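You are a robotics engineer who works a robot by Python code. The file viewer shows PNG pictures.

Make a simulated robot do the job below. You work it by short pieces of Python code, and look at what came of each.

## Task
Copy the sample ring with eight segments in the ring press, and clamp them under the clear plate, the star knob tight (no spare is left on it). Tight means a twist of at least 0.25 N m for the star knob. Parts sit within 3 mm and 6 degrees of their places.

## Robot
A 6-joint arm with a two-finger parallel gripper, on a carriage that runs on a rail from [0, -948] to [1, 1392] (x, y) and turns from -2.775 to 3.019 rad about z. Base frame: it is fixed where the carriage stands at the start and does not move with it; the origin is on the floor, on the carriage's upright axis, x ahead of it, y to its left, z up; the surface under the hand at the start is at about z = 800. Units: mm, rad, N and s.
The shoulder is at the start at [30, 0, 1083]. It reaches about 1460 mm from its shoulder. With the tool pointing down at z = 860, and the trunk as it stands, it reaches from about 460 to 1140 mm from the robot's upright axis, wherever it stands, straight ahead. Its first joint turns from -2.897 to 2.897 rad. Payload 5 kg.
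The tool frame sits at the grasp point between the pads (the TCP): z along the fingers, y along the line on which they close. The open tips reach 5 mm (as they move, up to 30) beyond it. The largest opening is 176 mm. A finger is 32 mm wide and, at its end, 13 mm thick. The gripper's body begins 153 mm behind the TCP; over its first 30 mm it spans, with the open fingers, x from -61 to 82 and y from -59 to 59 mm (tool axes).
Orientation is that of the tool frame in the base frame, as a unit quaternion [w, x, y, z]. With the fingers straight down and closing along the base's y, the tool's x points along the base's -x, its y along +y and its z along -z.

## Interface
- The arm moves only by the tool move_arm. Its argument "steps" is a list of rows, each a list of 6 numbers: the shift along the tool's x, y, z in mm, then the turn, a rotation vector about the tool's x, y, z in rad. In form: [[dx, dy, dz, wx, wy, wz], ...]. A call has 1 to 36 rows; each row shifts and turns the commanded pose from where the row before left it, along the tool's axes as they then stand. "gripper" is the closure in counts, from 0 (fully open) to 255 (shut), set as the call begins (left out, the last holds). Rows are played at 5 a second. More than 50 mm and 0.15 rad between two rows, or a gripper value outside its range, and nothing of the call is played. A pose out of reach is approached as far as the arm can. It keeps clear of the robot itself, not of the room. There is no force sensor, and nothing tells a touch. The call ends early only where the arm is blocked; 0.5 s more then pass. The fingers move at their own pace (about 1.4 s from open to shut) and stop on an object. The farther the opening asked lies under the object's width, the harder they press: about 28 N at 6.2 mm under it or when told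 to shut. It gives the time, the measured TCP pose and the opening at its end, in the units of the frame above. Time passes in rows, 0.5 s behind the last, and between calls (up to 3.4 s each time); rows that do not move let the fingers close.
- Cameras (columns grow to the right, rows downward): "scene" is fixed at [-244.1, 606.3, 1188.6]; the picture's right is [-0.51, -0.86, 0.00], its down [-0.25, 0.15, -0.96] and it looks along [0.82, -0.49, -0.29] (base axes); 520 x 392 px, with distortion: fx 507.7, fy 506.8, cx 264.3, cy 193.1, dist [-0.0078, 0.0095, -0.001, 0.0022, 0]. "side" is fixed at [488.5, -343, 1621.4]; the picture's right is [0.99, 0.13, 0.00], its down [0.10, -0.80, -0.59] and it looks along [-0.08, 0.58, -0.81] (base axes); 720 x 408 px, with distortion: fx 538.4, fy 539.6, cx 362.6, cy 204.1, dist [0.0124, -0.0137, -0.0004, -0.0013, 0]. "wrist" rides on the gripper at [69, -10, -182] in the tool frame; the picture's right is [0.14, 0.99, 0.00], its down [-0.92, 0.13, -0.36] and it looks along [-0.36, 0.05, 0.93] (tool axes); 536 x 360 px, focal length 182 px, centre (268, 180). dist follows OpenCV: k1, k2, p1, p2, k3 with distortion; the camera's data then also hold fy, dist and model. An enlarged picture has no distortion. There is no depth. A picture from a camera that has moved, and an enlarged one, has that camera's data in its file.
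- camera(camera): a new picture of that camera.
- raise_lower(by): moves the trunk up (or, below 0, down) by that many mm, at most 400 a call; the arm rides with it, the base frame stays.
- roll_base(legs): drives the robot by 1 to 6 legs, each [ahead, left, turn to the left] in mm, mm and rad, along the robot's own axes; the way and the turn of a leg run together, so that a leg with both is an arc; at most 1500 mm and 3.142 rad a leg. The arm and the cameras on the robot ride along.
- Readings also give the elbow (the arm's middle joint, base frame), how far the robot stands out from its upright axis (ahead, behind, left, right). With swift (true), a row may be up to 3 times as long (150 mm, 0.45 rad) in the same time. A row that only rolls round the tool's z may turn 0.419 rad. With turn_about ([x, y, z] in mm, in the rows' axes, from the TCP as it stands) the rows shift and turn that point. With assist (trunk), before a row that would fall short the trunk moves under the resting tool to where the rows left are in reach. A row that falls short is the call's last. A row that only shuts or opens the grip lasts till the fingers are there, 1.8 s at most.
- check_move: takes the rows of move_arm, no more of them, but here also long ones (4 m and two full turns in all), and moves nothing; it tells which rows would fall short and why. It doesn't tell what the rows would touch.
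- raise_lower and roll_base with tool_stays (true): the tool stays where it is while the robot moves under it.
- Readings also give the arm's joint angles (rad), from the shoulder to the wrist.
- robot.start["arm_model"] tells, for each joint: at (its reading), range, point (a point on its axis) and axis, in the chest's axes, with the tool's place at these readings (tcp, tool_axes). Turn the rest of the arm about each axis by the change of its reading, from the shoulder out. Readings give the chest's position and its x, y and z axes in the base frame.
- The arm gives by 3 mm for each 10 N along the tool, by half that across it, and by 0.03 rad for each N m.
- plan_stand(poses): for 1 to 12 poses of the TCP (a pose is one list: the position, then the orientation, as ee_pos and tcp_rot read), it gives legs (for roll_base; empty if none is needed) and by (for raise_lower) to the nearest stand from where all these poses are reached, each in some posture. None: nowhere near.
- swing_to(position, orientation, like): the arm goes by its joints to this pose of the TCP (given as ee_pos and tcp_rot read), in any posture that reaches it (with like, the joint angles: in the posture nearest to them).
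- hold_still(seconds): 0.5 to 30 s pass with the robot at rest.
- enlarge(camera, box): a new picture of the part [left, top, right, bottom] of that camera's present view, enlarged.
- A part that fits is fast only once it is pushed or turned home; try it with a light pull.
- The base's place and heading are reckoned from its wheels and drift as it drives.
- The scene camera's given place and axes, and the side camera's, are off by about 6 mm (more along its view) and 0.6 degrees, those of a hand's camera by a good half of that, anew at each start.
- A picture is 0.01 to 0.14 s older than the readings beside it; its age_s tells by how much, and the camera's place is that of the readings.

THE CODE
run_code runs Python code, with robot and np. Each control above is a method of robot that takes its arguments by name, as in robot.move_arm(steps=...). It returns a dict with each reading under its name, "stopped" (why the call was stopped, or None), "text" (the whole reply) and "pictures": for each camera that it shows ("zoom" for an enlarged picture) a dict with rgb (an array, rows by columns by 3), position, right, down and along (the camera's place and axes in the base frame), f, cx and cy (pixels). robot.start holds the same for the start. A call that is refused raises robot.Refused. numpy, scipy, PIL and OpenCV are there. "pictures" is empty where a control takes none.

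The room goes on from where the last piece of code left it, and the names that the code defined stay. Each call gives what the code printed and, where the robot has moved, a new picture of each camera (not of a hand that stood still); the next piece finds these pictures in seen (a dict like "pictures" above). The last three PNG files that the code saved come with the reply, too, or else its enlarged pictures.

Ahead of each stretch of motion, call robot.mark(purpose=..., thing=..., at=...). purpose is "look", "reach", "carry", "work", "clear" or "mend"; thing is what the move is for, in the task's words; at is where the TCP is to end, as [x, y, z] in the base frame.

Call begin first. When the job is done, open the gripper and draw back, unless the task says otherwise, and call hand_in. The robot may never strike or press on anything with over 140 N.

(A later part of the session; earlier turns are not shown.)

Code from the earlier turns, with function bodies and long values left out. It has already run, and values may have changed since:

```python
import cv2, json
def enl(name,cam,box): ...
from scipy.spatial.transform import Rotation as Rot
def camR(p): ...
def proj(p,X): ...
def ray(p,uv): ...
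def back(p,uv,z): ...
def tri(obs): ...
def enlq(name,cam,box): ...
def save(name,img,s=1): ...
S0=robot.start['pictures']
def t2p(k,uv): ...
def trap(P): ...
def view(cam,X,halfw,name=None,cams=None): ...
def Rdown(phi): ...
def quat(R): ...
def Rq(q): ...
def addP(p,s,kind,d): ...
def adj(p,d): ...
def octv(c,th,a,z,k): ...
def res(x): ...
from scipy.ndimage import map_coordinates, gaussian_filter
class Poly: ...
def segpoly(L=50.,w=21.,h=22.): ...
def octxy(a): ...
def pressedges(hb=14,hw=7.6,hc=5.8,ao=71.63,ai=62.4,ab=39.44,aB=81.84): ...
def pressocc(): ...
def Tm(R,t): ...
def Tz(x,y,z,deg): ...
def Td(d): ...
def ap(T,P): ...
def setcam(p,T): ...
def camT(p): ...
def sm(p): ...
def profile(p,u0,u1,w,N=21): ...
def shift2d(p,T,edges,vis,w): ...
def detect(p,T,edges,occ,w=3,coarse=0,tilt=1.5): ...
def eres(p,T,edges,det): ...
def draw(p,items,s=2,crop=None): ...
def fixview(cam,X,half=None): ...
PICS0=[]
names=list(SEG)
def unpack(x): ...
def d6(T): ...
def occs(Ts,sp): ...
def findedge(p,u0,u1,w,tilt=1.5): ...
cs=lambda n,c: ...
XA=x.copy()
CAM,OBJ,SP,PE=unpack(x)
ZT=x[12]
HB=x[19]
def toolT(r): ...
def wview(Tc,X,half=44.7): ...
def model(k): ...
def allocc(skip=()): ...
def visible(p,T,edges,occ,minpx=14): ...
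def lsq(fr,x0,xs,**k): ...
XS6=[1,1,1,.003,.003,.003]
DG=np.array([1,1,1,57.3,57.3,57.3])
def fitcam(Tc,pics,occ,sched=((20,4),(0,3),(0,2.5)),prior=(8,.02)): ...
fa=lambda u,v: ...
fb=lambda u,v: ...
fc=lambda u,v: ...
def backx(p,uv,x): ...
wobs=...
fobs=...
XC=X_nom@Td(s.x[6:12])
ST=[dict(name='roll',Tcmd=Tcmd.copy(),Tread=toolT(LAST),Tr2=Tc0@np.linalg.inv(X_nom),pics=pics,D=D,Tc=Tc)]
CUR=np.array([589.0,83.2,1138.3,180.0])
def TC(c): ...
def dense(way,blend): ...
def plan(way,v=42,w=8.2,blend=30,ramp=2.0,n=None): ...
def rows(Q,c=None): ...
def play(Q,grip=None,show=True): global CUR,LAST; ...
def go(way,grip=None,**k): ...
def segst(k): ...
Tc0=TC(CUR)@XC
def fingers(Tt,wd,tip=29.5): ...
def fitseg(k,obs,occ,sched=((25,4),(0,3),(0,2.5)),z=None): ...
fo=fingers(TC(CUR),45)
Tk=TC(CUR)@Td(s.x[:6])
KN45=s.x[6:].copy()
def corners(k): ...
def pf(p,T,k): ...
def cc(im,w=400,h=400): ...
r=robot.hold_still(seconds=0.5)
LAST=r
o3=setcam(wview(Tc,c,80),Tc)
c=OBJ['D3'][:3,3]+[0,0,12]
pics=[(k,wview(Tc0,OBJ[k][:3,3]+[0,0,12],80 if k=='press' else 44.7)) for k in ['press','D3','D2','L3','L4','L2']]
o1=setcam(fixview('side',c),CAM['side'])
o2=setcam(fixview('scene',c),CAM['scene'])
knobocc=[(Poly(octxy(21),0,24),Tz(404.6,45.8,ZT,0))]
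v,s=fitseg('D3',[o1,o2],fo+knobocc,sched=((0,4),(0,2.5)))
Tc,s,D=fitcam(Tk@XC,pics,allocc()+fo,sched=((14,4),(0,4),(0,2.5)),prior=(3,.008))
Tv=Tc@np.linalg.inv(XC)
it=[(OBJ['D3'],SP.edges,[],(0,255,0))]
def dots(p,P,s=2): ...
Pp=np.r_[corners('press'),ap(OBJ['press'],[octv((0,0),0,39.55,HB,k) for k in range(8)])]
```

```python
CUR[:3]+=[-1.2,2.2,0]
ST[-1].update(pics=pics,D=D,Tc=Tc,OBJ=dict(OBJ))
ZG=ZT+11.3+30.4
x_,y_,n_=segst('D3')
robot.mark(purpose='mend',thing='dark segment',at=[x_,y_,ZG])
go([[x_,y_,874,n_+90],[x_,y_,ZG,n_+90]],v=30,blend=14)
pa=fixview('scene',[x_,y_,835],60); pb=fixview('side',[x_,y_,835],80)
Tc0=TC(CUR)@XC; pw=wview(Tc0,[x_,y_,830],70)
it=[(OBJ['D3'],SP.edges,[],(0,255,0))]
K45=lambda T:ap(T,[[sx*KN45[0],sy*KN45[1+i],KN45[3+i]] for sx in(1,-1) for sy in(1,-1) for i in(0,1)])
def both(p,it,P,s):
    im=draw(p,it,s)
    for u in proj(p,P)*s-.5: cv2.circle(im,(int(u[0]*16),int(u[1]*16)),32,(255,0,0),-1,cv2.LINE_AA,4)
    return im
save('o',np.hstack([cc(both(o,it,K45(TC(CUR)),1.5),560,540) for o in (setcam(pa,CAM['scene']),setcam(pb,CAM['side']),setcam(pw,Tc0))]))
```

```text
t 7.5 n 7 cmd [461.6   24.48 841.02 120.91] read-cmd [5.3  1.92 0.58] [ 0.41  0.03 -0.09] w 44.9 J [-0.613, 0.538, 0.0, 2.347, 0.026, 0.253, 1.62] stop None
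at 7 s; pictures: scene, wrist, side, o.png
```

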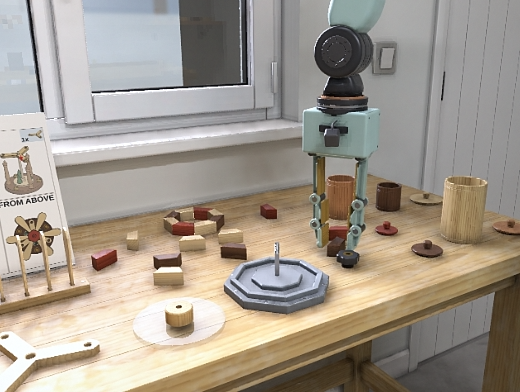

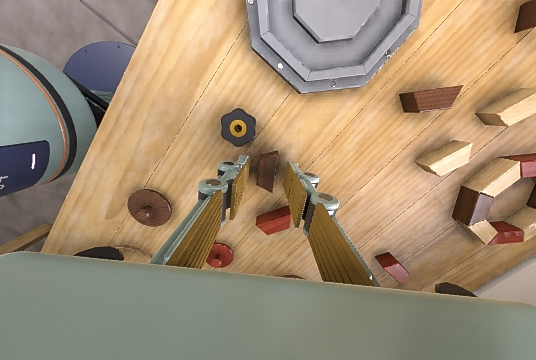

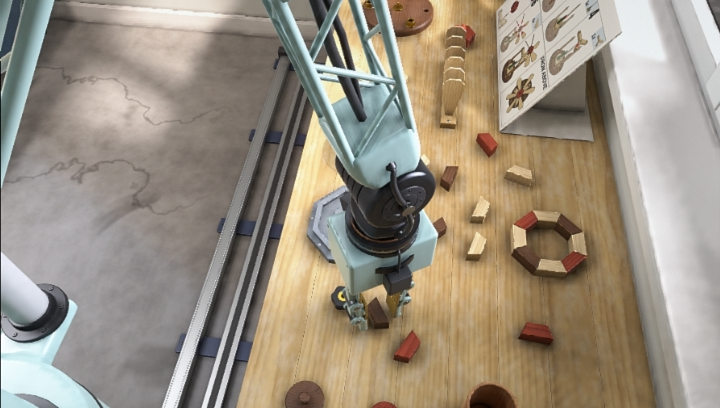

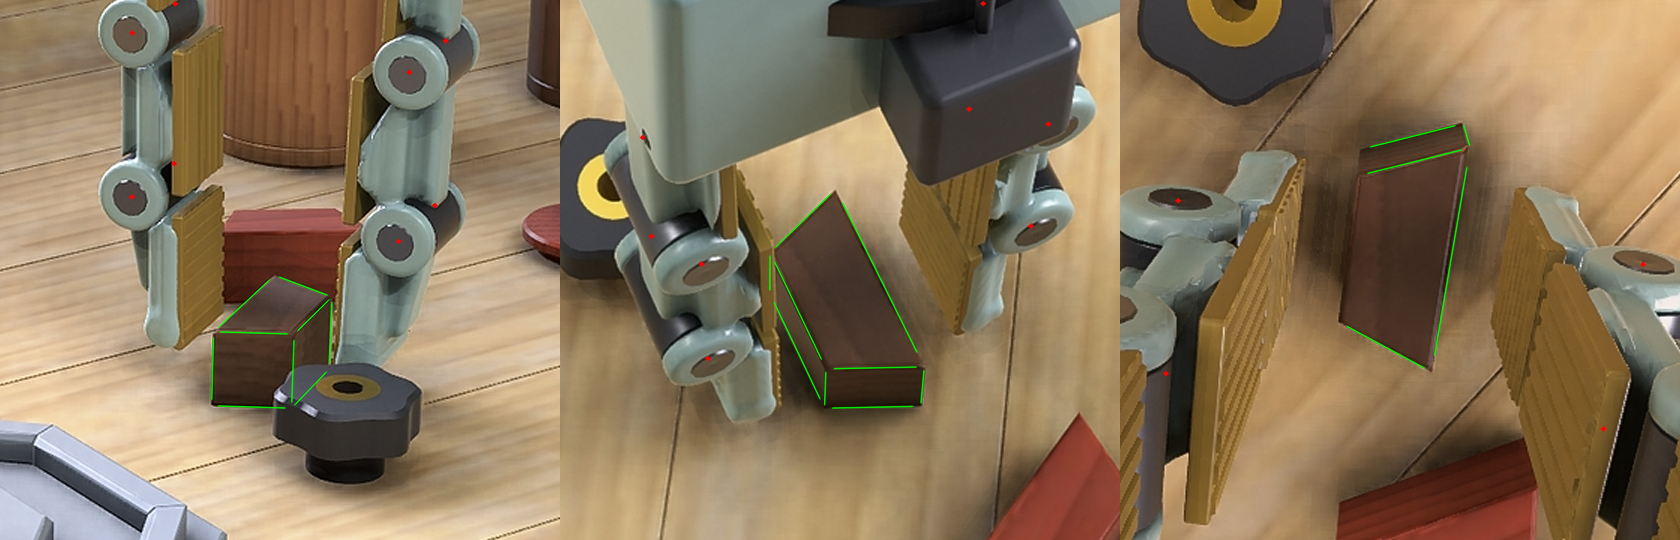

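```python
def circpts(c,ax,r,n=36):
    ax=np.array(ax,float); ax/=np.linalg.norm(ax); a=np.cross(ax,[0,0,1.] if abs(ax[2])<.9 else [0,1.,0]); a/=np.linalg.norm(a); b=np.cross(ax,a)
    t=np.arange(n)*2*np.pi/n; return np.array(c)+r*(np.cos(t)[:,None]*a+np.sin(t)[:,None]*b)
def findcirc(p,c,ax,r,w=10,mask=None,n=36,consistent=True):
    """2D shift of a circle's picture; gives the picture point of its centre and a score"""
    uv=proj(p,circpts(c,ax,r,n)); tg=np.roll(uv,-1,0)-np.roll(uv,1,0); nn=np.c_[tg[:,1],-tg[:,0]]; nn/=np.linalg.norm(nn,axis=1)[:,None]
    if mask is not None: uv,nn=uv[mask],nn[mask]
    im=sm(p); best=np.zeros(2)
    for st,ww in ((1,w),(0.2,1.2)):
        sh=np.arange(-ww,ww+.01,st); SX,SY=np.meshgrid(sh+best[0],sh+best[1]); G=uv[None,None]+np.stack([SX,SY],-1)[:,:,None,:]
        S=lambda G:np.stack([map_coordinates(im[...,k],[G[...,1]-.5,G[...,0]-.5],order=1,mode='nearest') for k in range(3)],-1)
        g=S(G+1.2*nn)-S(G-1.2*nn); mag=np.linalg.norm(g,axis=-1,keepdims=True)+1e-6; g=g/np.sqrt(mag)
        sc=np.linalg.norm(g.mean(2),axis=-1) if consistent else np.sqrt(mag[...,0]).mean(2)
        j=np.unravel_index(np.argmax(sc),sc.shape); best=np.array([SX[j],SY[j]])
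    return proj(p,c)[0]+best,sc[j],best
def kn(wd):
    # knuckle centres (x,y,z) for an opening
    y=KN45[2]+(wd-44.9)/2; z=KN45[4]
    return [(KN45[0],y+.6,z-50.2),(KN45[0],y,z)]
def knuckles(T,wd,views,w=8):
    out=[]
    body=[(Poly([(-63,-61),(58,-61),(58,61),(-63,61)],-330,-151),T),(Poly([(-90,-22),(-60,-22),(-60,22),(-90,22)],-215,-160),T)]
    for p in views:
        for sx in(1,-1):
            for sy in(1,-1):
                for kx,ky,kz in kn(wd):
                    l=np.array([sx*kx,sy*ky,kz]); c=ap(T,l); ax=T[:3,0]*sx; v=p['position']-c; v/=np.linalg.norm(v)
                    if v@ax<0.25: continue
                    u=proj(p,c)[0]; H,W=p['rgb'].shape[:2]
                    if not(25<u[0]<W-25 and 25<u[1]<H-25): continue
                    if not p.get('wrist') and any(o.hits(ap(np.linalg.inv(T_),p['position']),ap(np.linalg.inv(T_),c[None]))[0] for o,T_ in body): continue
                    uv,sc,sh=findcirc(p,c,ax,5.45,w); out.append((p,l,uv,sc,sh))
    return out
views=[setcam(pa,CAM['scene']),setcam(pb,CAM['side'])]
ko=knuckles(TC(CUR),44.9,views)
for o in ko: print(o[1],o[3].round(1),o[4])
pw2=wview(Tc0,ap(TC(CUR),[0,0,-15]),100); pw2['wrist']=1
kw=knuckles(TC(CUR),44.9,[setcam(pw2,Tc0)])
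for o in kw: print('w',o[1],o[3].round(1),o[4])
pics=[(k,wview(Tc0,OBJ[k][:3,3]+[0,0,12],90 if k=='press' else 44.7)) for k in ['press','D3','D2','L3','L4','R2']]
fo=fingers(TC(CUR),45)
Tc,s,D=fitcam(Tc0,pics,allocc()+fo,sched=((0,7),(0,4),(0,2.5)),prior=(2,.006)); print(len(s.fun),np.median(abs(s.fun)),s.sd*DG)
def err(Tv): return np.r_[Tv[:3,3]-CUR[:3],np.degrees(Rot.from_matrix(Tv[:3,:3]@Rdown(CUR[3]).T).as_rotvec())]
print('wrist',err(Tc@np.linalg.inv(XC)))
s=lsq(lambda d:np.r_[np.concatenate([(proj(p,ap(TC(CUR)@Td(d),l))[0]-uv)/.6 for p,l,uv,sc,sh in ko if sc>2.5]),d[:3]/3,d[3:]/.006],np.zeros(6),XS6); print('knuckles',err(TC(CUR)@Td(s.x)),s.sd*DG,s.fun)
ST.append(dict(name='g1',Tcmd=TC(CUR),Tread=toolT(LAST),pics=pics,D=D,Tc=Tc,OBJ=dict(OBJ),ko=ko,kw=kw))
```

```text
[ 16.42  41.19 -65.45] 8.1 [-2.   1.4]
[ 16.42  40.59 -15.25] 9.6 [-1.   1.2]
[ 16.42 -41.19 -65.45] 8.4 [-0.8  2. ]
[ 16.42 -40.59 -15.25] 9.3 [-2.6  1.2]
[-16.42 -40.59 -15.25] 7.1 [3.4 4. ]
w [ 16.42  41.19 -65.45] 7.4 [ 1.6 -1.2]
w [ 16.42  40.59 -15.25] 8.7 [ 0.2 -0.8]
w [ 16.42 -41.19 -65.45] 7.4 [-1. -2.]
w [ 16.42 -40.59 -15.25] 10.0 [ 1. -1.]
72 0.5491839304988491 [0.23 0.34 0.3  0.09 0.06 0.03]
wrist [ 0.16  0.12 -0.02 -0.11  0.09 -0.39]
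knuckles [ 1.47 -0.56 -1.21  0.05 -0.05 -0.08] [0.37 0.21 0.22 0.17 0.32 0.3 ] [ 1.93  0.13  0.06  0.06 -0.91 -0.35  1.91  0.55  0.93 -0.82 -0.41  0.32  0.4  -0.2   0.03  0.23]
at 7 s; pictures: 154_zoom.png, 155_zoom.png, 156_zoom.png
```

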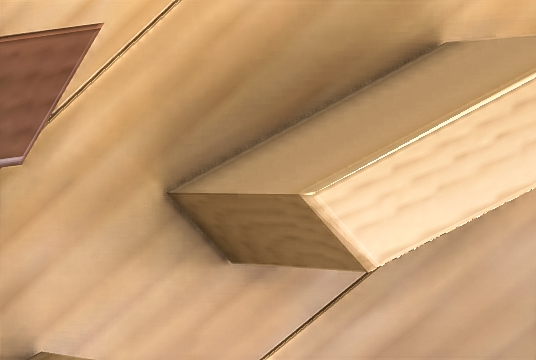

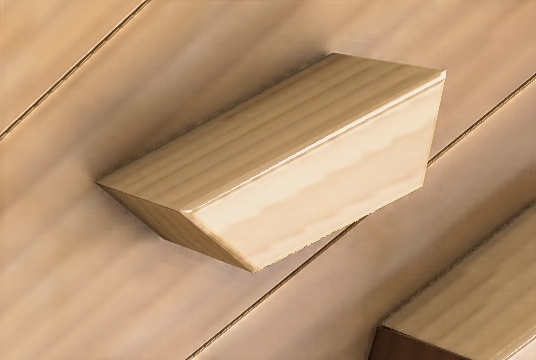

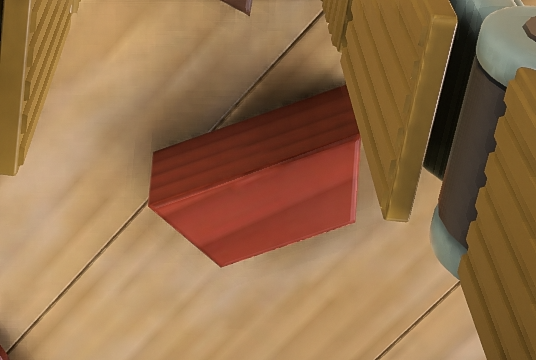

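```python
# knuckle sightings: (camera name, picture, sx, sy, knuckle index, opening key, uv)
ST[0]['kn']=[('scene' if p is A0 else 'side',p,1,s_,i,'open',uv) for (p,uv,i,s_),A0 in zip(fobs,[fobs[0][0],fobs[0][0],None,None,fobs[4][0],fobs[4][0]])]+[('wrist',p,1,s_,i,'open',uv) for p,uv,i,s_ in wobs]
ST[0]['OBJ']=None
ST[1]['kn']=[('scene' if p['rgb'].shape[1]==520 else 'side',p,sx,sy,i,'45',uv) for p,uv,sx,sy,i in ST[1]['kobs']]
def cname(p): return {520:'scene',720:'side',536:'wrist'}[p['rgb'].shape[1]]
def k2(ko,key): return [(cname(p),p,np.sign(l[0]),np.sign(l[1]),int(l[2]>-40),key,uv) for p,l,uv,sc,sh in ko if sc>4]
ST[2]['kn']=k2(ko+kw,'45'); ST[1]['kn']+=k2(kw,'45')
ST[0]['Tcmd']=Tm(Rdown(180),[589.0,83.2,1138.3]); ST[1]['Tcmd'][:3,3]+=[-1.2,2.2,0]
D3OLD=Tz(XA[26+3*names.index('D3')],XA[27+3*names.index('D3')],ZT,XA[28+3*names.index('D3')])
D0=[detect(setcam(p,CAM[c]),D3OLD if k=='D3' else OBJ[k],model(k),[(SP,D3OLD)]+allocc(['D3']),2.5) for c,k,p in PICS0]
Dn=[detect(o,OBJ['D3'],SP.edges,knobocc,2.5) for o in (o1,o2)]
NA=len(XA)
def unp2(y):
    cam,Ts,sp,pe=unpack(y[:NA]); e=y[NA:]
    return cam,Ts,sp,pe,Tz(e[0],e[1],y[12],e[2]),XC0@Td(e[3:9]),dict(xk=e[9],open=e[10:14],**{'45':e[14:18]}),e[18:21],[ST[i]['Tcmd']@Td(e[21+6*i:27+6*i]) for i in range(3)]
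XC0=XC.copy()
def fk(p,T,k): q=setcam(p,T); q['f']=p['f']*(1+k); return q
def fall(y):
    cam,Ts,sp,pe,d3,xc,kg,fs,tt=unp2(y); M=lambda k:pe if k=='press' else sp.edges; F=dict(zip(['side','scene','wrist'],fs))
    r=[eres(fk(p,cam[c],F[c]),Ts[k],M(k),d)/0.7 for (c,k,p),d in zip(PICS0,D0)]
    r+=[eres(fk(o,cam[c],F[c]),d3,sp.edges,d)/.7 for o,c,d in zip((o1,o2),('side','scene'),Dn)]
    for i,st in enumerate(ST[:3]):
        cw=tt[i]@xc
        r+=[eres(fk(p,cw,F['wrist']),d3 if(k=='D3' and i) else Ts[k],M(k),d)/1.0 for (k,p),d in zip(st['pics'],st['D'])]
        for c,p,sx,sy,j,key,uv in st['kn']:
            g=kg[key]; r.append((proj(fk(p,cw if c=='wrist' else cam[c],F[c]),ap(tt[i],[sx*kg['xk'],sy*g[j],g[2+j]]))[0]-uv)/0.6)
    e=y[NA:]
    r+=[(y[12:16]-XA[12:16])/.02,(y[16:25]-XA[16:25])/1,e[3:6]/5,e[6:9]/.01,[(e[13]+40.43)/.05],fs/[.002,.002,.004],[y[25]]]
    r+=[e[21:]/np.tile([2,2,1,.005,.005,.005],3)]
    return np.concatenate(r)
y0=np.r_[XA,segst('D3'),np.zeros(6),16.5,106.5,105.6,-90.7,-40.43,41.2,40.6,-65.4,-15.25,0,0,0,np.zeros(18)]
ys=np.r_[XS6,XS6,np.ones(NA-12),1,1,1,XS6,np.ones(9),.002,.002,.002,XS6,XS6,XS6]
s=lsq(fall,y0,ys,max_nfev=12); y=s.x
print(len(s.fun),np.median(abs(s.fun)),np.std(s.fun)); print('cams',(y[:6]-XA[:6])*DG,(y[6:12]-XA[6:12])*DG); print('dims',y[16:25]); print('dseg',(y[26:NA]-XA[26:]).reshape(-1,3).T)
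e=y[NA:]; sd=s.sd[NA:]; print('D3',e[:3],'XC',e[3:9]*DG,sd[3:9]*DG,'kn',e[9:18],sd[9:18],'f%',e[18:21]*100,sd[18:21]*100)
for i in range(3): print(e[21+6*i:27+6*i]*DG,sd[21+6*i:27+6*i]*DG)
```

```text
904 0.39018249442735115 0.7158716033829264
cams [-0.94  1.88  0.24  0.11  0.05 -0.05] [ 0.25 -0.62  1.21 -0.03 -0.02 -0.  ]
dims [50.16 21.36 23.2  13.49  8.17 71.8  62.37 39.51 82.17]
dseg [[-0.08 -0.1   0.    0.15 -0.09  0.04 -0.09 -0.04 -0.04 -0.12]
 [ 0.35  0.47  0.59  0.47  0.4   0.39  0.15 -0.   -0.08  0.13]
 [ 0.01 -0.65  0.04 -0.39  0.19  0.63 -0.01  0.02  0.08 -0.02]]
D3 [461.58  24.37  31.05] XC [ 0.19 -0.34 -0.13  0.03 -0.05 -0.02] [0.2  0.29 0.51 0.09 0.06 0.04] kn [ 17.37 106.72 105.86 -90.63 -40.43  41.54  40.43 -65.45 -15.44] [0.16 0.29 0.29 0.23 0.05 0.12 0.13 0.26 0.28] f% [ 0.01 -0.31 -0.13] [0.18 0.25 0.11]
[-0.06  0.04  0.12 -0.2  -0.05  0.2 ] [0.6  0.43 0.85 0.05 0.1  0.1 ]
[-0.03 -0.38 -0.55  0.07  0.09 -0.01] [0.43 0.34 0.35 0.07 0.12 0.1 ]
[-0.69  0.29  0.62 -0.02  0.11  0.3 ] [0.45 0.32 0.32 0.07 0.14 0.1 ]
at 7 s; pictures: none, as the robot has not moved
```

```python
CAM,OBJ,SP,PE,d3,XC,KG,FS,tt=unp2(y); OBJ['D3']=d3; HB=y[19]; HS=y[18]; FSC=dict(zip(['side','scene','wrist'],FS))
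KN45=np.r_[KG['xk'],KG['45']]
def kn(wd): 
    yk=KN45[2]+(wd-44.9)/2; return [(KN45[0],yk+1.1,KN45[3]),(KN45[0],yk,KN45[4])]
def cam_(p,T=None):
    c=cname(p); q=fk(p,CAM[c] if T is None else T,FSC[c]); q['wrist']=c=='wrist'; return q
CUR[:3]=tt[2][:3,3]
PC=OBJ['press'][:2,3].copy(); PTH=segst('press')[2]; RS=50.95; ZF=ZT+HB
def slot(a,dr=0,dt=0):
    an=np.radians(a+PTH); e=np.array([np.cos(an),np.sin(an)]); t=np.array([-e[1],e[0]]); return PC+(RS+dr)*e+dt*t
def rodclear(Q,wd,held=True):
    best=1e9; P=np.c_[np.tile(PC,(14,1)),np.linspace(ZF+7,ZT+80,14)]
    Qd=np.vstack([np.linspace(a,b,5) for a,b in zip(np.vstack([CUR,Q[:-1]]),Q)])
    bx=[((-16,wd/2,-5),(16,wd/2+16,30.5)),((-17.5,wd/2,-120),(17.5,wd/2+29,-4))]+([((-25,0,18),(25,10.7,42))] if held else [])
    for q in Qd:
        L=ap(np.linalg.inv(TC(q)),P); L[:,1]=abs(L[:,1])
        for lo,hi in bx: best=min(best,np.linalg.norm(np.maximum(0,np.maximum(np.array(lo)-L,L-hi)),axis=1).min()-4)
    return round(best,1)
def toolhold(c,Ts,grasp=True):
    """segment in the tool frame, centred and squared by the fingers"""
    H=np.linalg.inv(TC(c))@Ts; sg=np.sign(H[1,0]); R=np.array([[0,sg,0],[sg,0,0],[0,0,-1.]])
    return Tm(R,[H[0,3],0,H[2,3]])
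def toolfor(H,a,zb,dr=0,dt=0,phi_near=None):
    T=Tz(*slot(a,dr,dt),zb,a+PTH)@np.linalg.inv(Tm(np.round(H[:3,:3]),H[:3,3])); ph=np.degrees(np.arctan2(T[1,0],T[0,0]))
    ph=(ph-60)%360+60; return np.r_[T[:3,3],ph]
HELD=toolhold(CUR,OBJ['D3']); print(HELD[:3,3])
hov=toolfor(HELD,45,ZF+13)
way=[[CUR[0],CUR[1],895,CUR[3]],[hov[0]+14,hov[1]+4,895,hov[3]],hov]
Q=plan(way,blend=[35,25]); print(Q,rodclear(Q,21))
robot.mark(purpose='reach',thing='dark segment',at=CUR[:3].tolist())
play([CUR.copy()],255)
```

```text
[ 0.61  0.   41.08]
[[462.2   24.04 850.45 120.91]
 [462.02  28.04 879.65 121.17]
 [460.45  61.89 895.   123.37]
 [458.63 101.3  895.   125.93]
 [456.8  140.72 895.   128.49]
 [454.98 180.13 895.   131.05]
 [452.9  219.5  894.48 133.61]
 [442.61 234.64 875.48 134.77]
 [438.32 233.52 866.89 134.77]] 7.4
t 8.4 n 1 cmd [462.2   24.04 840.39 120.91] read-cmd [4.8  2.36 1.21] [ 0.41  0.03 -0.09] w 21.5 J [-0.613, 0.538, 0.0, 2.347, 0.028, 0.253, 1.618] stop None
at 8 s; pictures: scene, wrist, side
```

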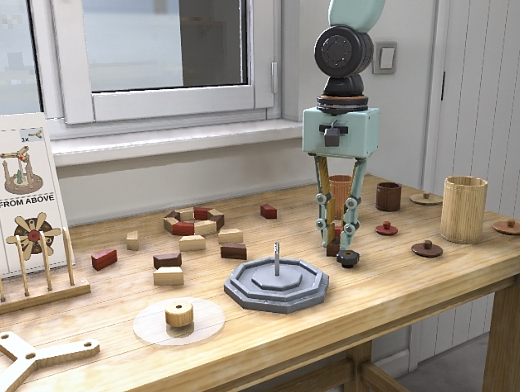

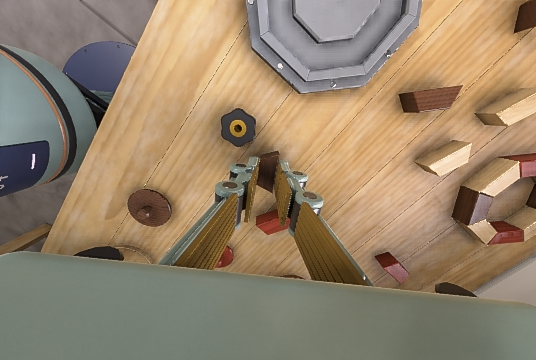

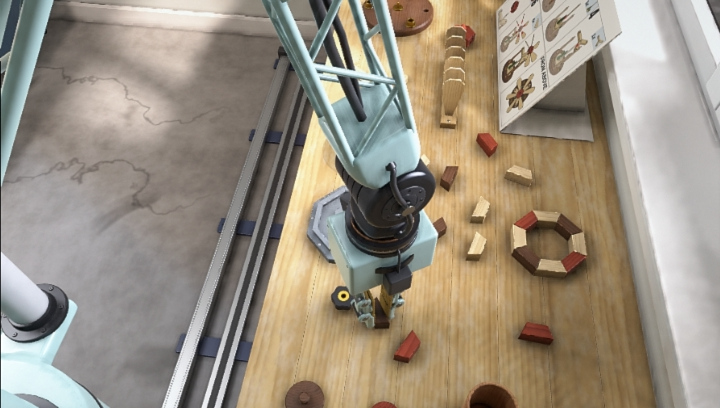

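```python
hov=toolfor(HELD,45,ZF+15)
Q=plan([[CUR[0],CUR[1],895,CUR[3]],[hov[0]+22,hov[1]+2,895,hov[3]],hov],blend=[35,25],ramp=2.5); print(rodclear(Q,21.5))
robot.mark(purpose='carry',thing='dark segment',at=[*hov[:2],hov[2]-15])
play(Q)
PLACED=[]
def measure(k,wd=21.5,show=True,co=8,segs=None):
    """joint fit of the tool pose and the held segment, in all three cameras"""
    global HELD
    T0=TC(CUR); Ts=T0@HELD; c=ap(Ts,[0,0,12]); Tc0=T0@XC
    fx=[cam_(fixview('scene',c+[0,0,22],52)),cam_(fixview('side',c+[0,0,12],62))]
    ww=cam_(wview(Tc0,c),Tc0)
    others=[j for j in (segs or PLACED) if j!=k]
    cen=OBJ['press'][:3,3]+[0,0,20]
    wp=[('press',cam_(wview(Tc0,cen+[dx,dy,0],60),Tc0)) for dx,dy in [(-40,-40),(40,-40),(-40,40),(40,40)]]
    def near(j):
        u=proj(setcam(S0['wrist'],Tc0),OBJ[j][:3,3]); return (OBJ[j][:3,3]-Tc0[:3,3])@Tc0[:3,2]>100 and 30<u[0,0]<506 and 25<u[0,1]<240
    wp+=[(j,cam_(wview(Tc0,OBJ[j][:3,3]+[0,0,12]),Tc0)) for j in names if j!=k and j not in PLACED and near(j)]
    ko=[o for o in knuckles(T0,wd,fx,9) if o[3]>5]
    v=np.zeros(12)
    for it,(co_,w) in enumerate(((co,5),(0,3),(0,2.5))):
        Tt=T0@Td(v[:6]); Ts=Tt@HELD@Td(v[6:]); oc=allocc([k])+fingers(Tt,wd); Tc=Tt@XC
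        Df=[detect(p,Ts,SP.edges,oc,w,co_) for p in fx]; Dw=detect(setcam(ww,Tc),Ts,SP.edges,oc,w+1,co_)
        Dp=[detect(setcam(p,Tc),OBJ[j],model(j),oc+[(SP,Ts)],w+(2 if it==0 else 0)) for j,p in wp]
        def fr(v,parts=False):
            Tt=T0@Td(v[:6]); Ts=Tt@HELD@Td(v[6:]); Tc=Tt@XC
            r=[[eres(p,Ts,SP.edges,d)/.7 for p,d in zip(fx,Df)],[eres(setcam(ww,Tc),Ts,SP.edges,Dw)/1.2],[eres(setcam(p,Tc),OBJ[j],model(j),d)/1.2 for (j,p),d in zip(wp,Dp)],[(proj(p,ap(Tt,l))[0]-uv)/1.0 for p,l,uv,sc,sh in ko]+[np.zeros(0)],[v[:3]/2,v[3:6]/.006,v[6:9]/[.4,1.5,1],v[9:]/[.02,.02,.006]]]
            r=[np.concatenate(a) for a in r]
            return r if parts else np.concatenate(r)
        s=lsq(fr,v,XS6+XS6); v=s.x
    Tt=T0@Td(v[:6]); Ts=Tt@HELD@Td(v[6:])
    print('tool err',err(Tt),'in hand',v[6:]*DG,'res',[(len(a),round(float(np.median(abs(a))),2) if len(a) else 0) for a in fr(v,True)[:4]])
    if show:
        it=[(Ts,SP.edges,fingers(Tt,wd),(0,255,0))]
        save('o',np.hstack([cc(draw(o,it,1.3),440,460) for o in (fx[0],fx[1],setcam(ww,Tt@XC))]))
    return Tt,Ts
def rel(Ts,a):
    L=np.linalg.inv(Tz(*slot(a),ZF,a+PTH))@Ts; return d6(L)*DG
Tt,Ts=measure('D3'); print('rel to slot (radial,tangent,up; deg)',rel(Ts,45))
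```

```text
7.2
t 10.8 n 10 cmd [438.32 233.52 868.89 134.77] read-cmd [3.18 3.58 3.51] [ 0.33 -0.39 -0.06] w 21.5 J [-0.901, 0.588, 0.0, 2.061, -0.002, 0.482, 1.691] stop None
tool err [-0.03  0.7   2.3  -0.19 -0.38 -0.3 ] in hand [ 0.3  -0.26 -0.26  0.07 -0.28 -0.07] res [(18, 0.42), (8, 0.35), (46, 0.34), (10, 1.13)]
rel to slot (radial,tangent,up; deg) [ 0.87 -0.03 17.04 -0.33 -0.42 -0.37]
at 11 s; pictures: scene, wrist, side, o.png
```

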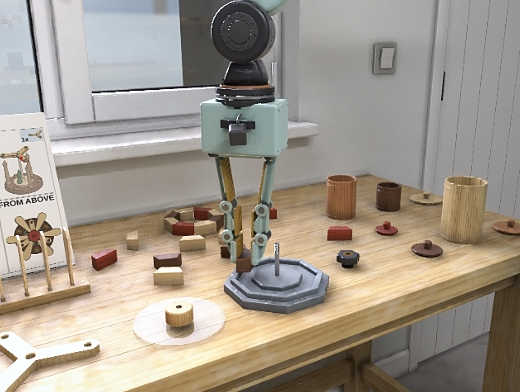

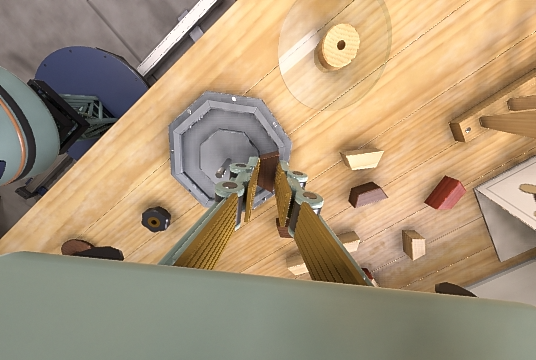

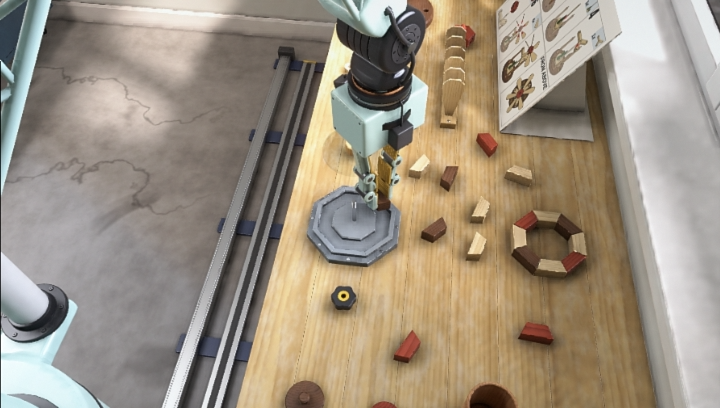

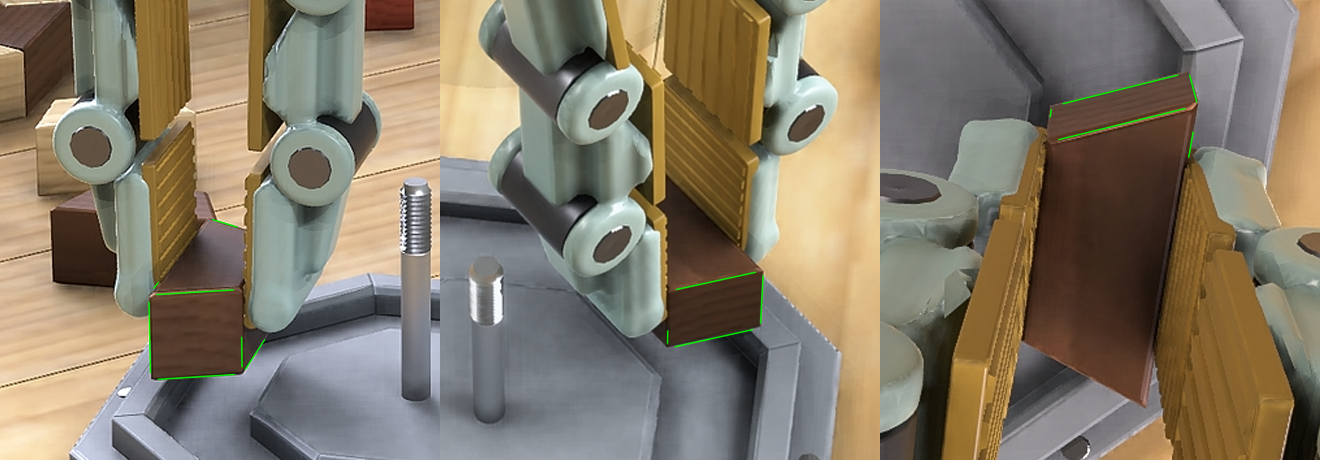

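```python
def aim(Ts,a,zb,dr=0,dt=0):
    """command that brings the held segment (now seen at Ts) to this place"""
    cur=np.r_[Ts[:3,3],np.degrees(np.arctan2(Ts[1,0],Ts[0,0]))]; tg=np.r_[slot(a,dr,dt),zb,a+PTH]; d=tg-cur; d[3]=(d[3]+180)%360-180
    return CUR+d
Q=plan([aim(Ts,45,ZF+11),aim(Ts,45,ZF-0.2)],v=8,blend=3,ramp=1.5); print(Q)
HELD=np.linalg.inv(Tt)@Ts; E0=err(Tt)
play(Q); CUR[:3]+=E0[:3]
Tt,Ts=measure('D3',co=5); print('rel',rel(Ts,45))
```

```text
[[438.08 233.29 866.56 134.92]
 [437.68 232.93 860.23 135.14]
 [437.68 232.93 853.91 135.14]
 [437.68 232.93 851.65 135.14]]
t 11.8 n 4 cmd [437.68 232.93 851.65 135.14] read-cmd [3.62 3.77 3.15] [ 0.27 -0.24  0.04] w 21.5 J [-0.901, 0.613, 0.0, 2.066, 0.003, 0.456, 1.679] stop None
tool err [ 0.29 -0.06  1.15 -0.1  -0.16 -0.18] in hand [-0.    0.18 -0.52  0.19  0.24  0.08] res [(16, 0.63), (8, 0.45), (46, 0.42), (12, 1.08)]
rel [ 0.09  0.1   0.42  0.09 -0.09  0.2 ]
at 12 s; pictures: scene, wrist, side, o.png
```

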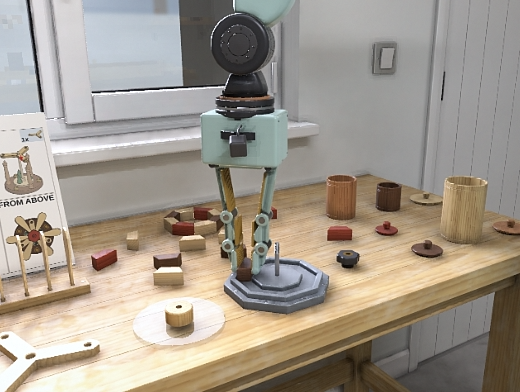

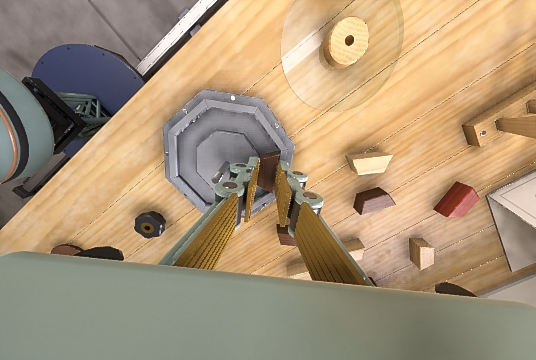

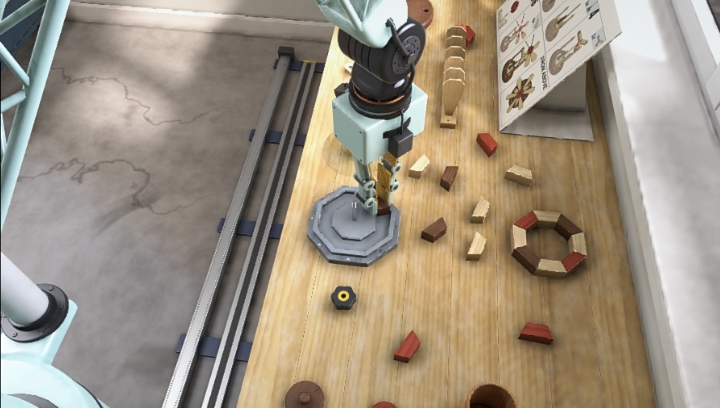

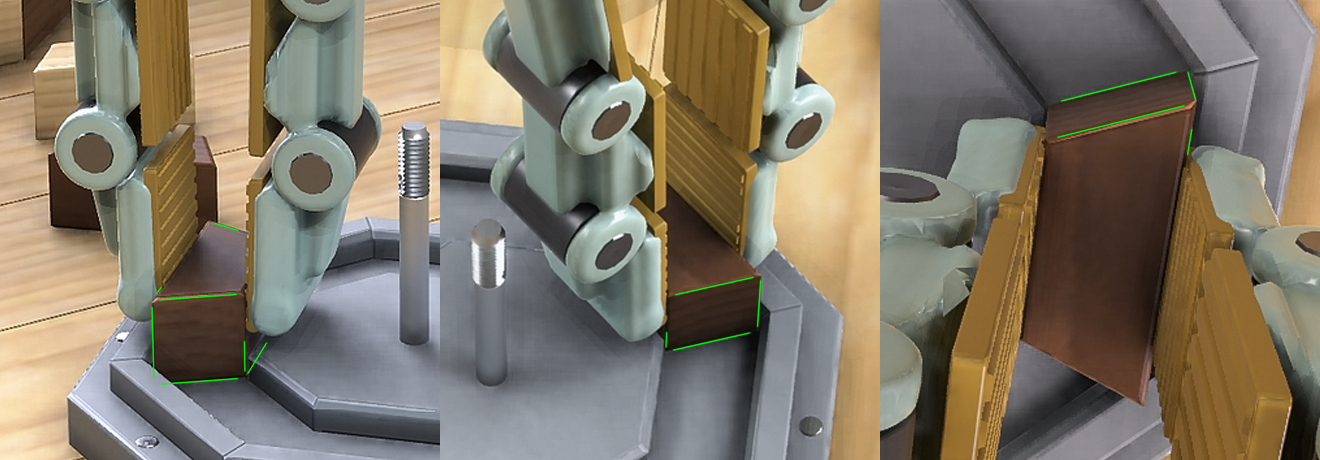

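```python
def setplaced(k,Ts):
    OBJ[k]=Tz(Ts[0,3],Ts[1,3],ZF,np.degrees(np.arctan2(Ts[1,0],Ts[0,0]))); PLACED.append(k)
setplaced('D3',Ts); SLOT={'D3':45}
GO=210; WO=31.0; ZG=ZT+41.2
def near(ph,ref): return (ph-ref+180)%360-180+ref
def topick(k,phi,via,**kw):
    x_,y_,n_=segst(k); ph=phi+((n_+90-phi+90)%180-90)
    out=CUR[:2]-PC; out/=np.linalg.norm(out)
    way=[[*(CUR[:2]+out*1.0),CUR[2]+20,CUR[3]],[*(CUR[:2]+out*8),CUR[2]+50,CUR[3]]]+via+[[x_,y_,ZG+48,ph],[x_,y_,ZG+23,ph]]
    return plan(way,blend=[8,22]+[40]*len(via)+[18],**kw)
def measure_free(k,wd=WO,show=True):
    T0=TC(CUR); c=OBJ[k][:3,3]+[0,0,12]; Tc0=T0@XC; v0=np.array(segst(k))
    fx=[cam_(fixview('scene',c+[0,0,45],62)),cam_(fixview('side',c+[0,0,30],70))]
    ww=cam_(wview(Tc0,c),Tc0)
    def vis(P):
        u=proj(setcam(S0['wrist'],Tc0),P); return (P-Tc0[:3,3])@Tc0[:3,2]>100 and 30<u[0,0]<506 and 25<u[0,1]<240
    cen=OBJ['press'][:3,3]+[0,0,20]
    wp=[('press',cam_(wview(Tc0,cen+[dx,dy,0],60),Tc0)) for dx,dy in [(-40,-40),(40,-40),(-40,40),(40,40)] if vis(cen+[dx,dy,0])]
    wp+=[(j,cam_(wview(Tc0,OBJ[j][:3,3]+[0,0,12]),Tc0)) for j in names if j!=k and j not in PLACED and vis(OBJ[j][:3,3])]
    ko=[o for o in knuckles(T0,wd,fx,12) if o[3]>5]
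    v=np.r_[np.zeros(6),v0]
    v[:6]=lsq(lambda d:np.concatenate([(proj(p,ap(T0@Td(d),l))[0]-uv)/1.0 for p,l,uv,sc,sh in ko]+[d[:3]/2,d[3:]/.004]),np.zeros(6),XS6).x
    for it,(co_,w) in enumerate(((8,5),(0,3),(0,2.5))):
        Tt=T0@Td(v[:6]); Ts=Tz(v[6],v[7],ZT,v[8]); oc=allocc([k])+fingers(Tt,wd); Tc=Tt@XC
        Df=[detect(p,Ts,SP.edges,oc,3) for p in fx]; Dw=detect(setcam(ww,Tc),Ts,SP.edges,oc,w+1,co_)
        Dp=[detect(setcam(p,Tc),OBJ[j],model(j),oc+[(SP,Ts)],w+(2 if it==0 else 0)) for j,p in wp]
        def fr(v,parts=False):
            Tt=T0@Td(v[:6]); Ts=Tz(v[6],v[7],ZT,v[8]); Tc=Tt@XC; z=[np.zeros(0)]
            r=[[eres(p,Ts,SP.edges,d)/.7 for p,d in zip(fx,Df)],[eres(setcam(ww,Tc),Ts,SP.edges,Dw)/1.0],[eres(setcam(p,Tc),OBJ[j],model(j),d)/1.2 for (j,p),d in zip(wp,Dp)]+z,[(proj(p,ap(Tt,l))[0]-uv)/1.0 for p,l,uv,sc,sh in ko]+z,[v[:3]/2,v[3:6]/.006,(v[6:]-v0)/[.5,.5,.8]]]
            r=[np.concatenate(a) for a in r]
            return r if parts else np.concatenate(r)
        s=lsq(fr,v,XS6+[1,1,1]); v=s.x
    Tt=T0@Td(v[:6]); Ts=Tz(v[6],v[7],ZT,v[8])
    print('tool err',err(Tt),'seg moved',v[6:]-v0,'res',[(len(a),round(float(np.median(abs(a))),2) if len(a) else 0) for a in fr(v,True)[:4]])
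    if show:
        it=[(Ts,SP.edges,fingers(Tt,wd),(0,255,0))]; K=ap(Tt,[[sx*a,sy*b,c_] for sx in(1,-1) for sy in(1,-1) for a,b,c_ in kn(wd)])
        save('o',np.hstack([cc(both(o,it,K,1.2),400,430) for o in (fx[0],fx[1],setcam(ww,Tt@XC))]))
    return Tt,Ts
Q=topick('L1',240,[[470,280,903,165]]); print(Q,rodclear(Q,WO,False),robot.check_move(steps=rows(Q))['text'])
robot.mark(purpose='clear',thing='dark segment',at=[CUR[0],CUR[1],CUR[2]+40])
play([CUR.copy()],GO)
robot.mark(purpose='reach',thing='light segment',at=[*Q[-1][:2],ZG])
play(Q)
Tt,Ts=measure_free('L1')
```

```text
[[438.03 234.01 864.61 135.14]
 [442.55 238.85 895.16 135.89]
 [451.22 251.35 903.14 144.06]
 [458.54 262.49 903.38 152.24]
 [464.91 272.14 902.65 160.41]
 [470.61 280.74 901.61 168.58]
 [475.93 288.72 900.37 176.75]
 [481.   296.28 899.   184.93]
 [485.86 303.53 897.54 193.1 ]
 [490.59 310.55 896.   201.27]
 [495.23 317.43 894.43 209.44]
 [499.87 324.32 892.85 217.61]
 [504.5  331.2  891.11 225.79]
 [509.14 338.08 886.7  233.96]
 [512.52 343.1  873.77 239.91]
 [512.61 343.23 863.52 240.07]] 2.0 every row is in reach
t 12.8 n 1 cmd [437.65 233.63 853.95 135.14] read-cmd [ 3.55  3.47 -0.85] [ 0.32 -0.13  0.04] w 30.5 J [-0.899, 0.613, 0.0, 2.068, 0.005, 0.454, 1.677] stop None
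t 16.5 n 16 cmd [512.61 343.23 863.52 240.07] read-cmd [2.49 4.47 0.48] [ 0.45  0.13 -0.06] w 30.5 J [-0.909, 0.728, 0.0, 1.745, 0.012, 0.663, -0.147] stop None
tool err [ 0.23  0.35  0.29  0.33  0.03 -0.32] seg moved [ 0.19  0.03 -0.65] res [(22, 0.58), (8, 0.5), (56, 0.54), (6, 0.34)]
at 16 s; pictures: scene, wrist, side, o.png
```

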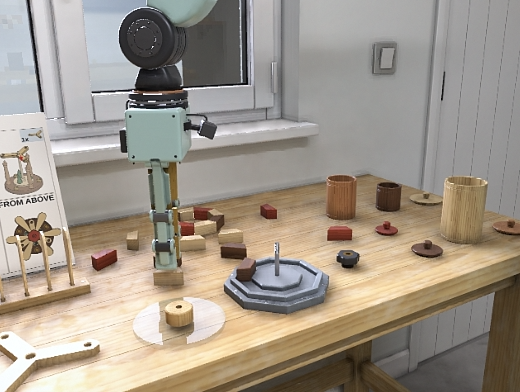

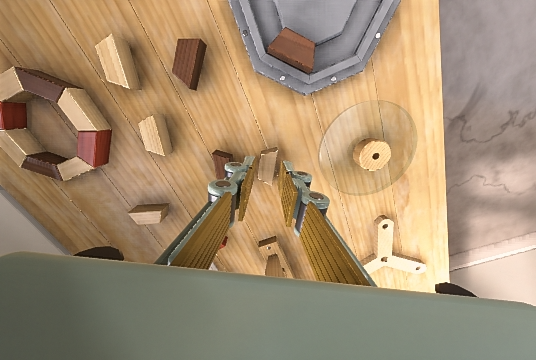

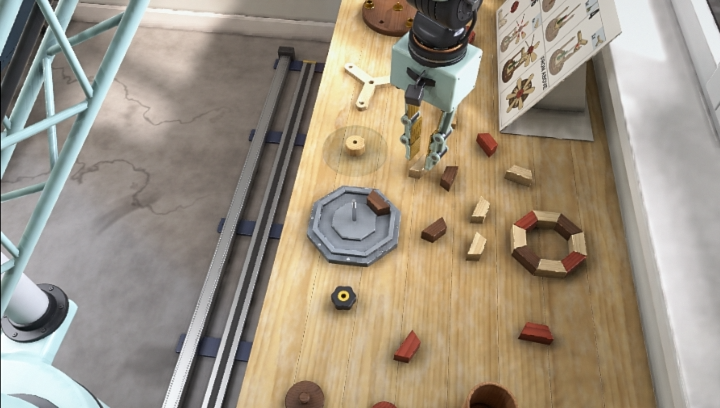

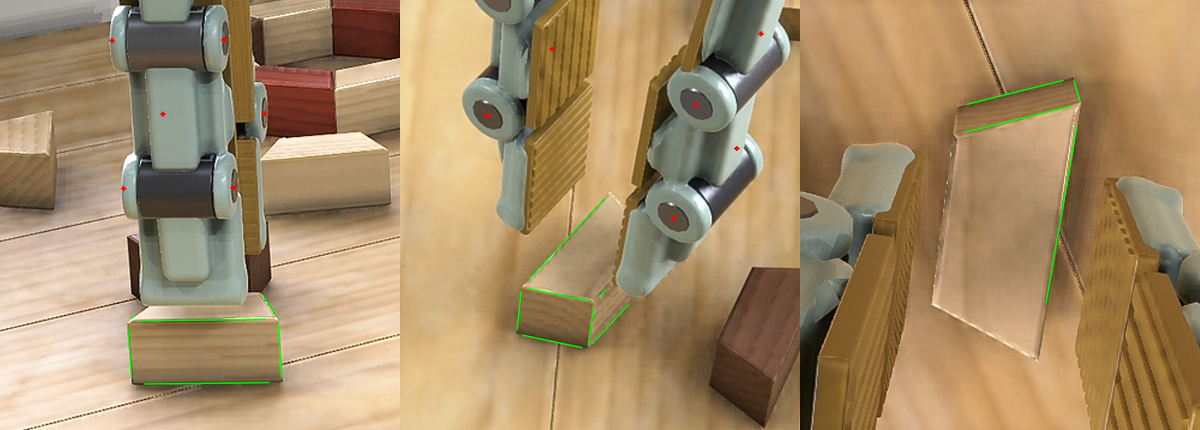

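```python
TtL,TsL=Tt,Ts
def showplaced(k,Tc=None,s=1.4,over=True):
    c=OBJ[k][:3,3]+[0,0,12]; vs=[cam_(fixview('scene',c)),cam_(fixview('side',c))]+([cam_(wview(Tc,c),Tc)] if Tc is not None else [])
    it=[(OBJ[k],SP.edges,allocc([k]),(0,255,0))] if over else []
    save('o',np.hstack([cc(draw(o,it,s),480,460) for o in vs])); return vs
vs=showplaced('D3',TtL@XC)
```

```text
at 16 s; pictures: o.png
```

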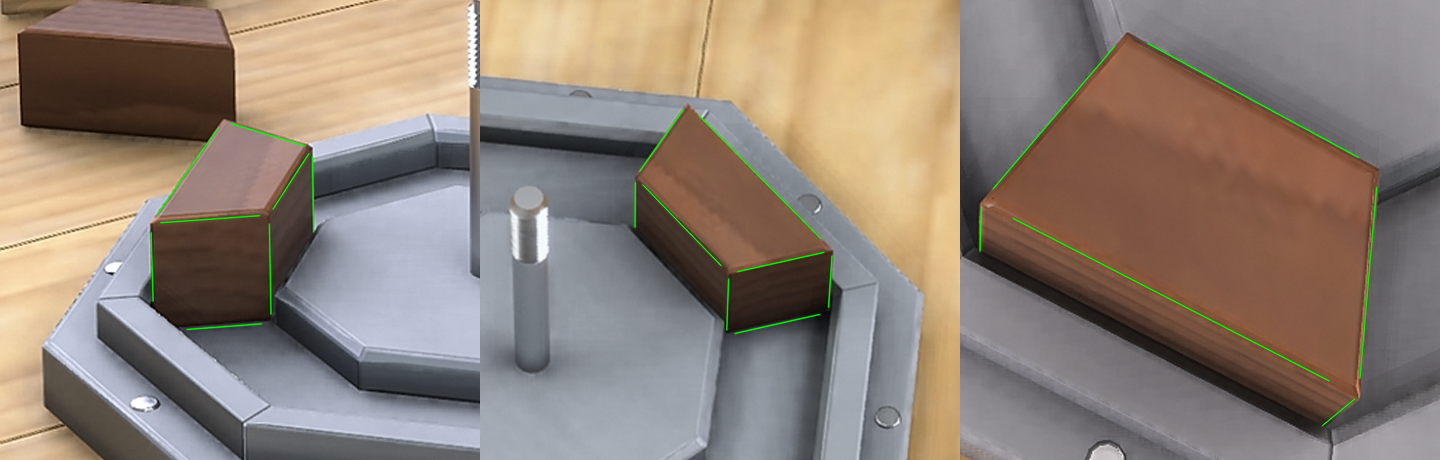

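```python
ZF+=0.4; OBJ['D3'][2,3]=ZF; WO=30.5
def grasp(k,Tt,Ts,what):
    global HELD
    e=err(Tt); CUR[:3]+=e[:3]; OBJ[k]=Ts
    x_,y_,n_=segst(k); ph=CUR[3]+((n_+90-e[5]-CUR[3]+90)%180-90)
    robot.mark(purpose='reach',thing=what,at=[x_,y_,ZG])
    play(plan([[x_,y_,ZG+14,ph],[x_,y_,ZG,ph]],v=12,blend=4,ramp=1.2))
    r=play([CUR.copy()],255); HELD=toolhold(CUR,Ts)
    assert 19<r['grip_width']<23.5
def carry(k,a,via,what,dr=2,h=29.5,**kw):
    hov=toolfor(HELD,a,ZF+h,dr); out=slot(a,1)-slot(a)
    way=[[CUR[0],CUR[1],CUR[2]+52,CUR[3]]]+via+[[*(hov[:2]+out*16),hov[2]+16,hov[3]],hov]
    Q=plan(way,blend=[30]+[45]*len(via)+[20],ramp=2.5,**kw); rc=rodclear(Q,21.5); print('rod',rc,'low',Q[2:,2].min()); assert rc>4
    robot.mark(purpose='carry',thing=what,at=[*slot(a),hov[2]-h])
    play(Q); SLOT[k]=a
    Tt,Ts=measure(k); print('rel',rel(Ts,a)); return Tt,Ts
grasp('L1',TtL,TsL,'light segment')
Tt,Ts=carry('L1',90,[[445,300,902,200]],'light segment')
```

```text
t 17.8 n 4 cmd [512.81 343.26 840.52 239.73] read-cmd [4.39 2.94 0.68] [ 0.67 -0.01  0.17] w 30.5 J [-0.909, 0.754, 0.0, 1.754, 0.014, 0.627, -0.148] stop None
t 18.5 n 1 cmd [512.81 343.26 840.52 239.73] read-cmd [2.19 4.04 0.08] [ 0.67 -0.01  0.17] w 21.7 J [-0.909, 0.754, 0.0, 1.754, 0.014, 0.627, -0.148] stop None
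rod 11.8 low 883.9109510860753
t 21.2 n 11 cmd [401.94 251.02 883.91 179.77] read-cmd [3.06 2.88 0.19] [ 0.11 -0.   -0.12] w 21.7 J [-0.958, 0.565, 0.0, 2.07, 0.007, 0.503, 0.958] stop None
tool err [-0.36 -0.3   0.27  0.3   0.02 -0.17] in hand [-0.11 -0.08 -0.39 -0.59  2.05  0.07] res [(16, 0.5), (6, 0.92), (20, 0.11), (4, 0.39)]
rel [ 1.81  0.29 29.37 -0.57  1.75 -0.1 ]
at 21 s; pictures: scene, wrist, side, o.png
```

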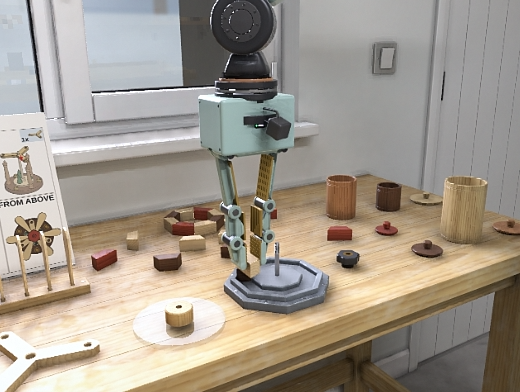

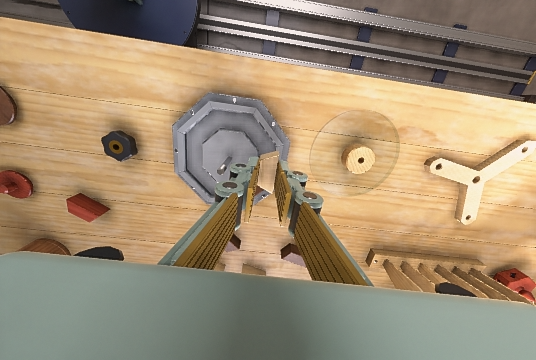

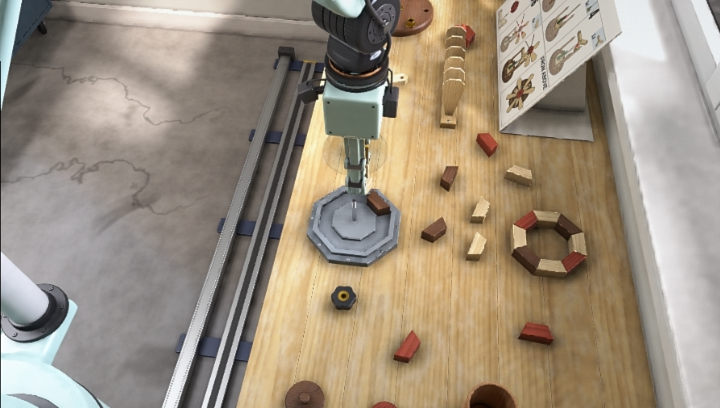

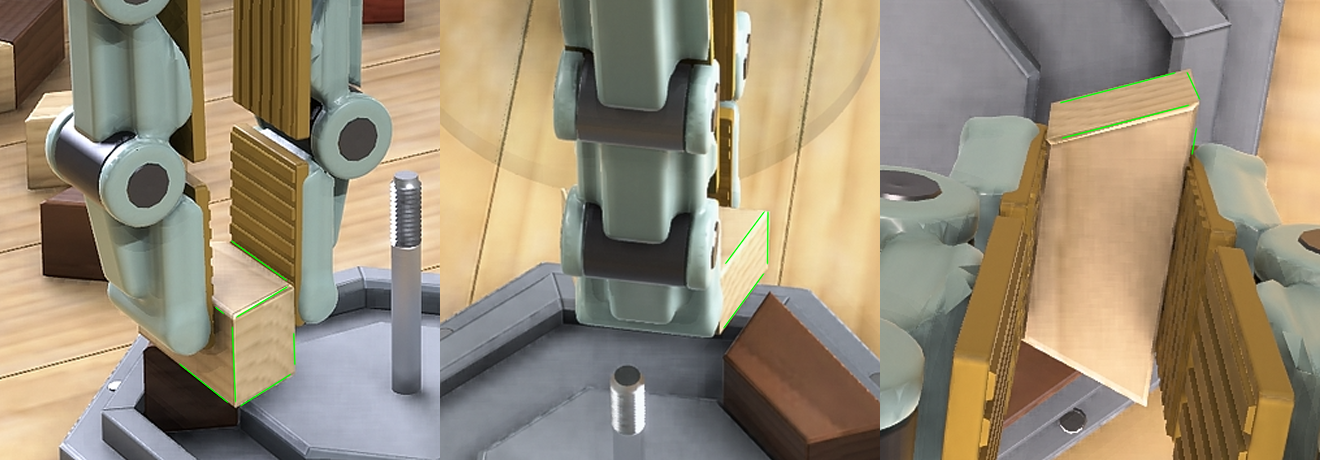

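```python
def level(Ts,h=12):
    c=ap(Ts,[0,0,h]); return Tz(c[0],c[1],c[2]-h,np.degrees(np.arctan2(Ts[1,0],Ts[0,0])))
def lower(k,Tt,Ts,dr=2,dt=0,drf=0):
    global HELD
    a=SLOT[k]; Tl=level(Ts); e=err(Tt)
    Q=plan([aim(Tl,a,ZF+25,dr,dt),aim(Tl,a,ZF+18,dr*.8,dt),aim(Tl,a,ZF+10.5,drf,dt),aim(Tl,a,ZF-0.1,drf,dt)],v=8,blend=2,ramp=1.3)
    H=np.linalg.inv(Tt)@Tl; HELD=Tm(HELD[:3,:3],H[:3,3]); play(Q); CUR[:3]+=e[:3]
    Tt,Ts=measure(k,co=4); print('rel',rel(Ts,a),rel(level(Ts),a)); return Tt,Ts
Tt,Ts=lower('L1',Tt,Ts)
```

```text
t 22.6 n 6 cmd [402.34 248.85 854.44 179.88] read-cmd [3.16 2.95 0.36] [ 0.23 -0.   -0.23] w 21.7 J [-0.956, 0.604, 0.0, 2.086, 0.007, 0.447, 0.956] stop None
tool err [ 0.56 -0.23  0.9   0.22  0.22 -0.33] in hand [-0.06  0.12 -0.59  0.89  0.16 -0.  ] res [(10, 0.34), (6, 0.39), (16, 0.19), (4, 0.42)]
rel [-0.34 -0.29  0.2   1.12 -0.06 -0.22] [-0.35 -0.53  0.2   0.    0.   -0.22]
at 23 s; pictures: scene, wrist, side, o.png
```

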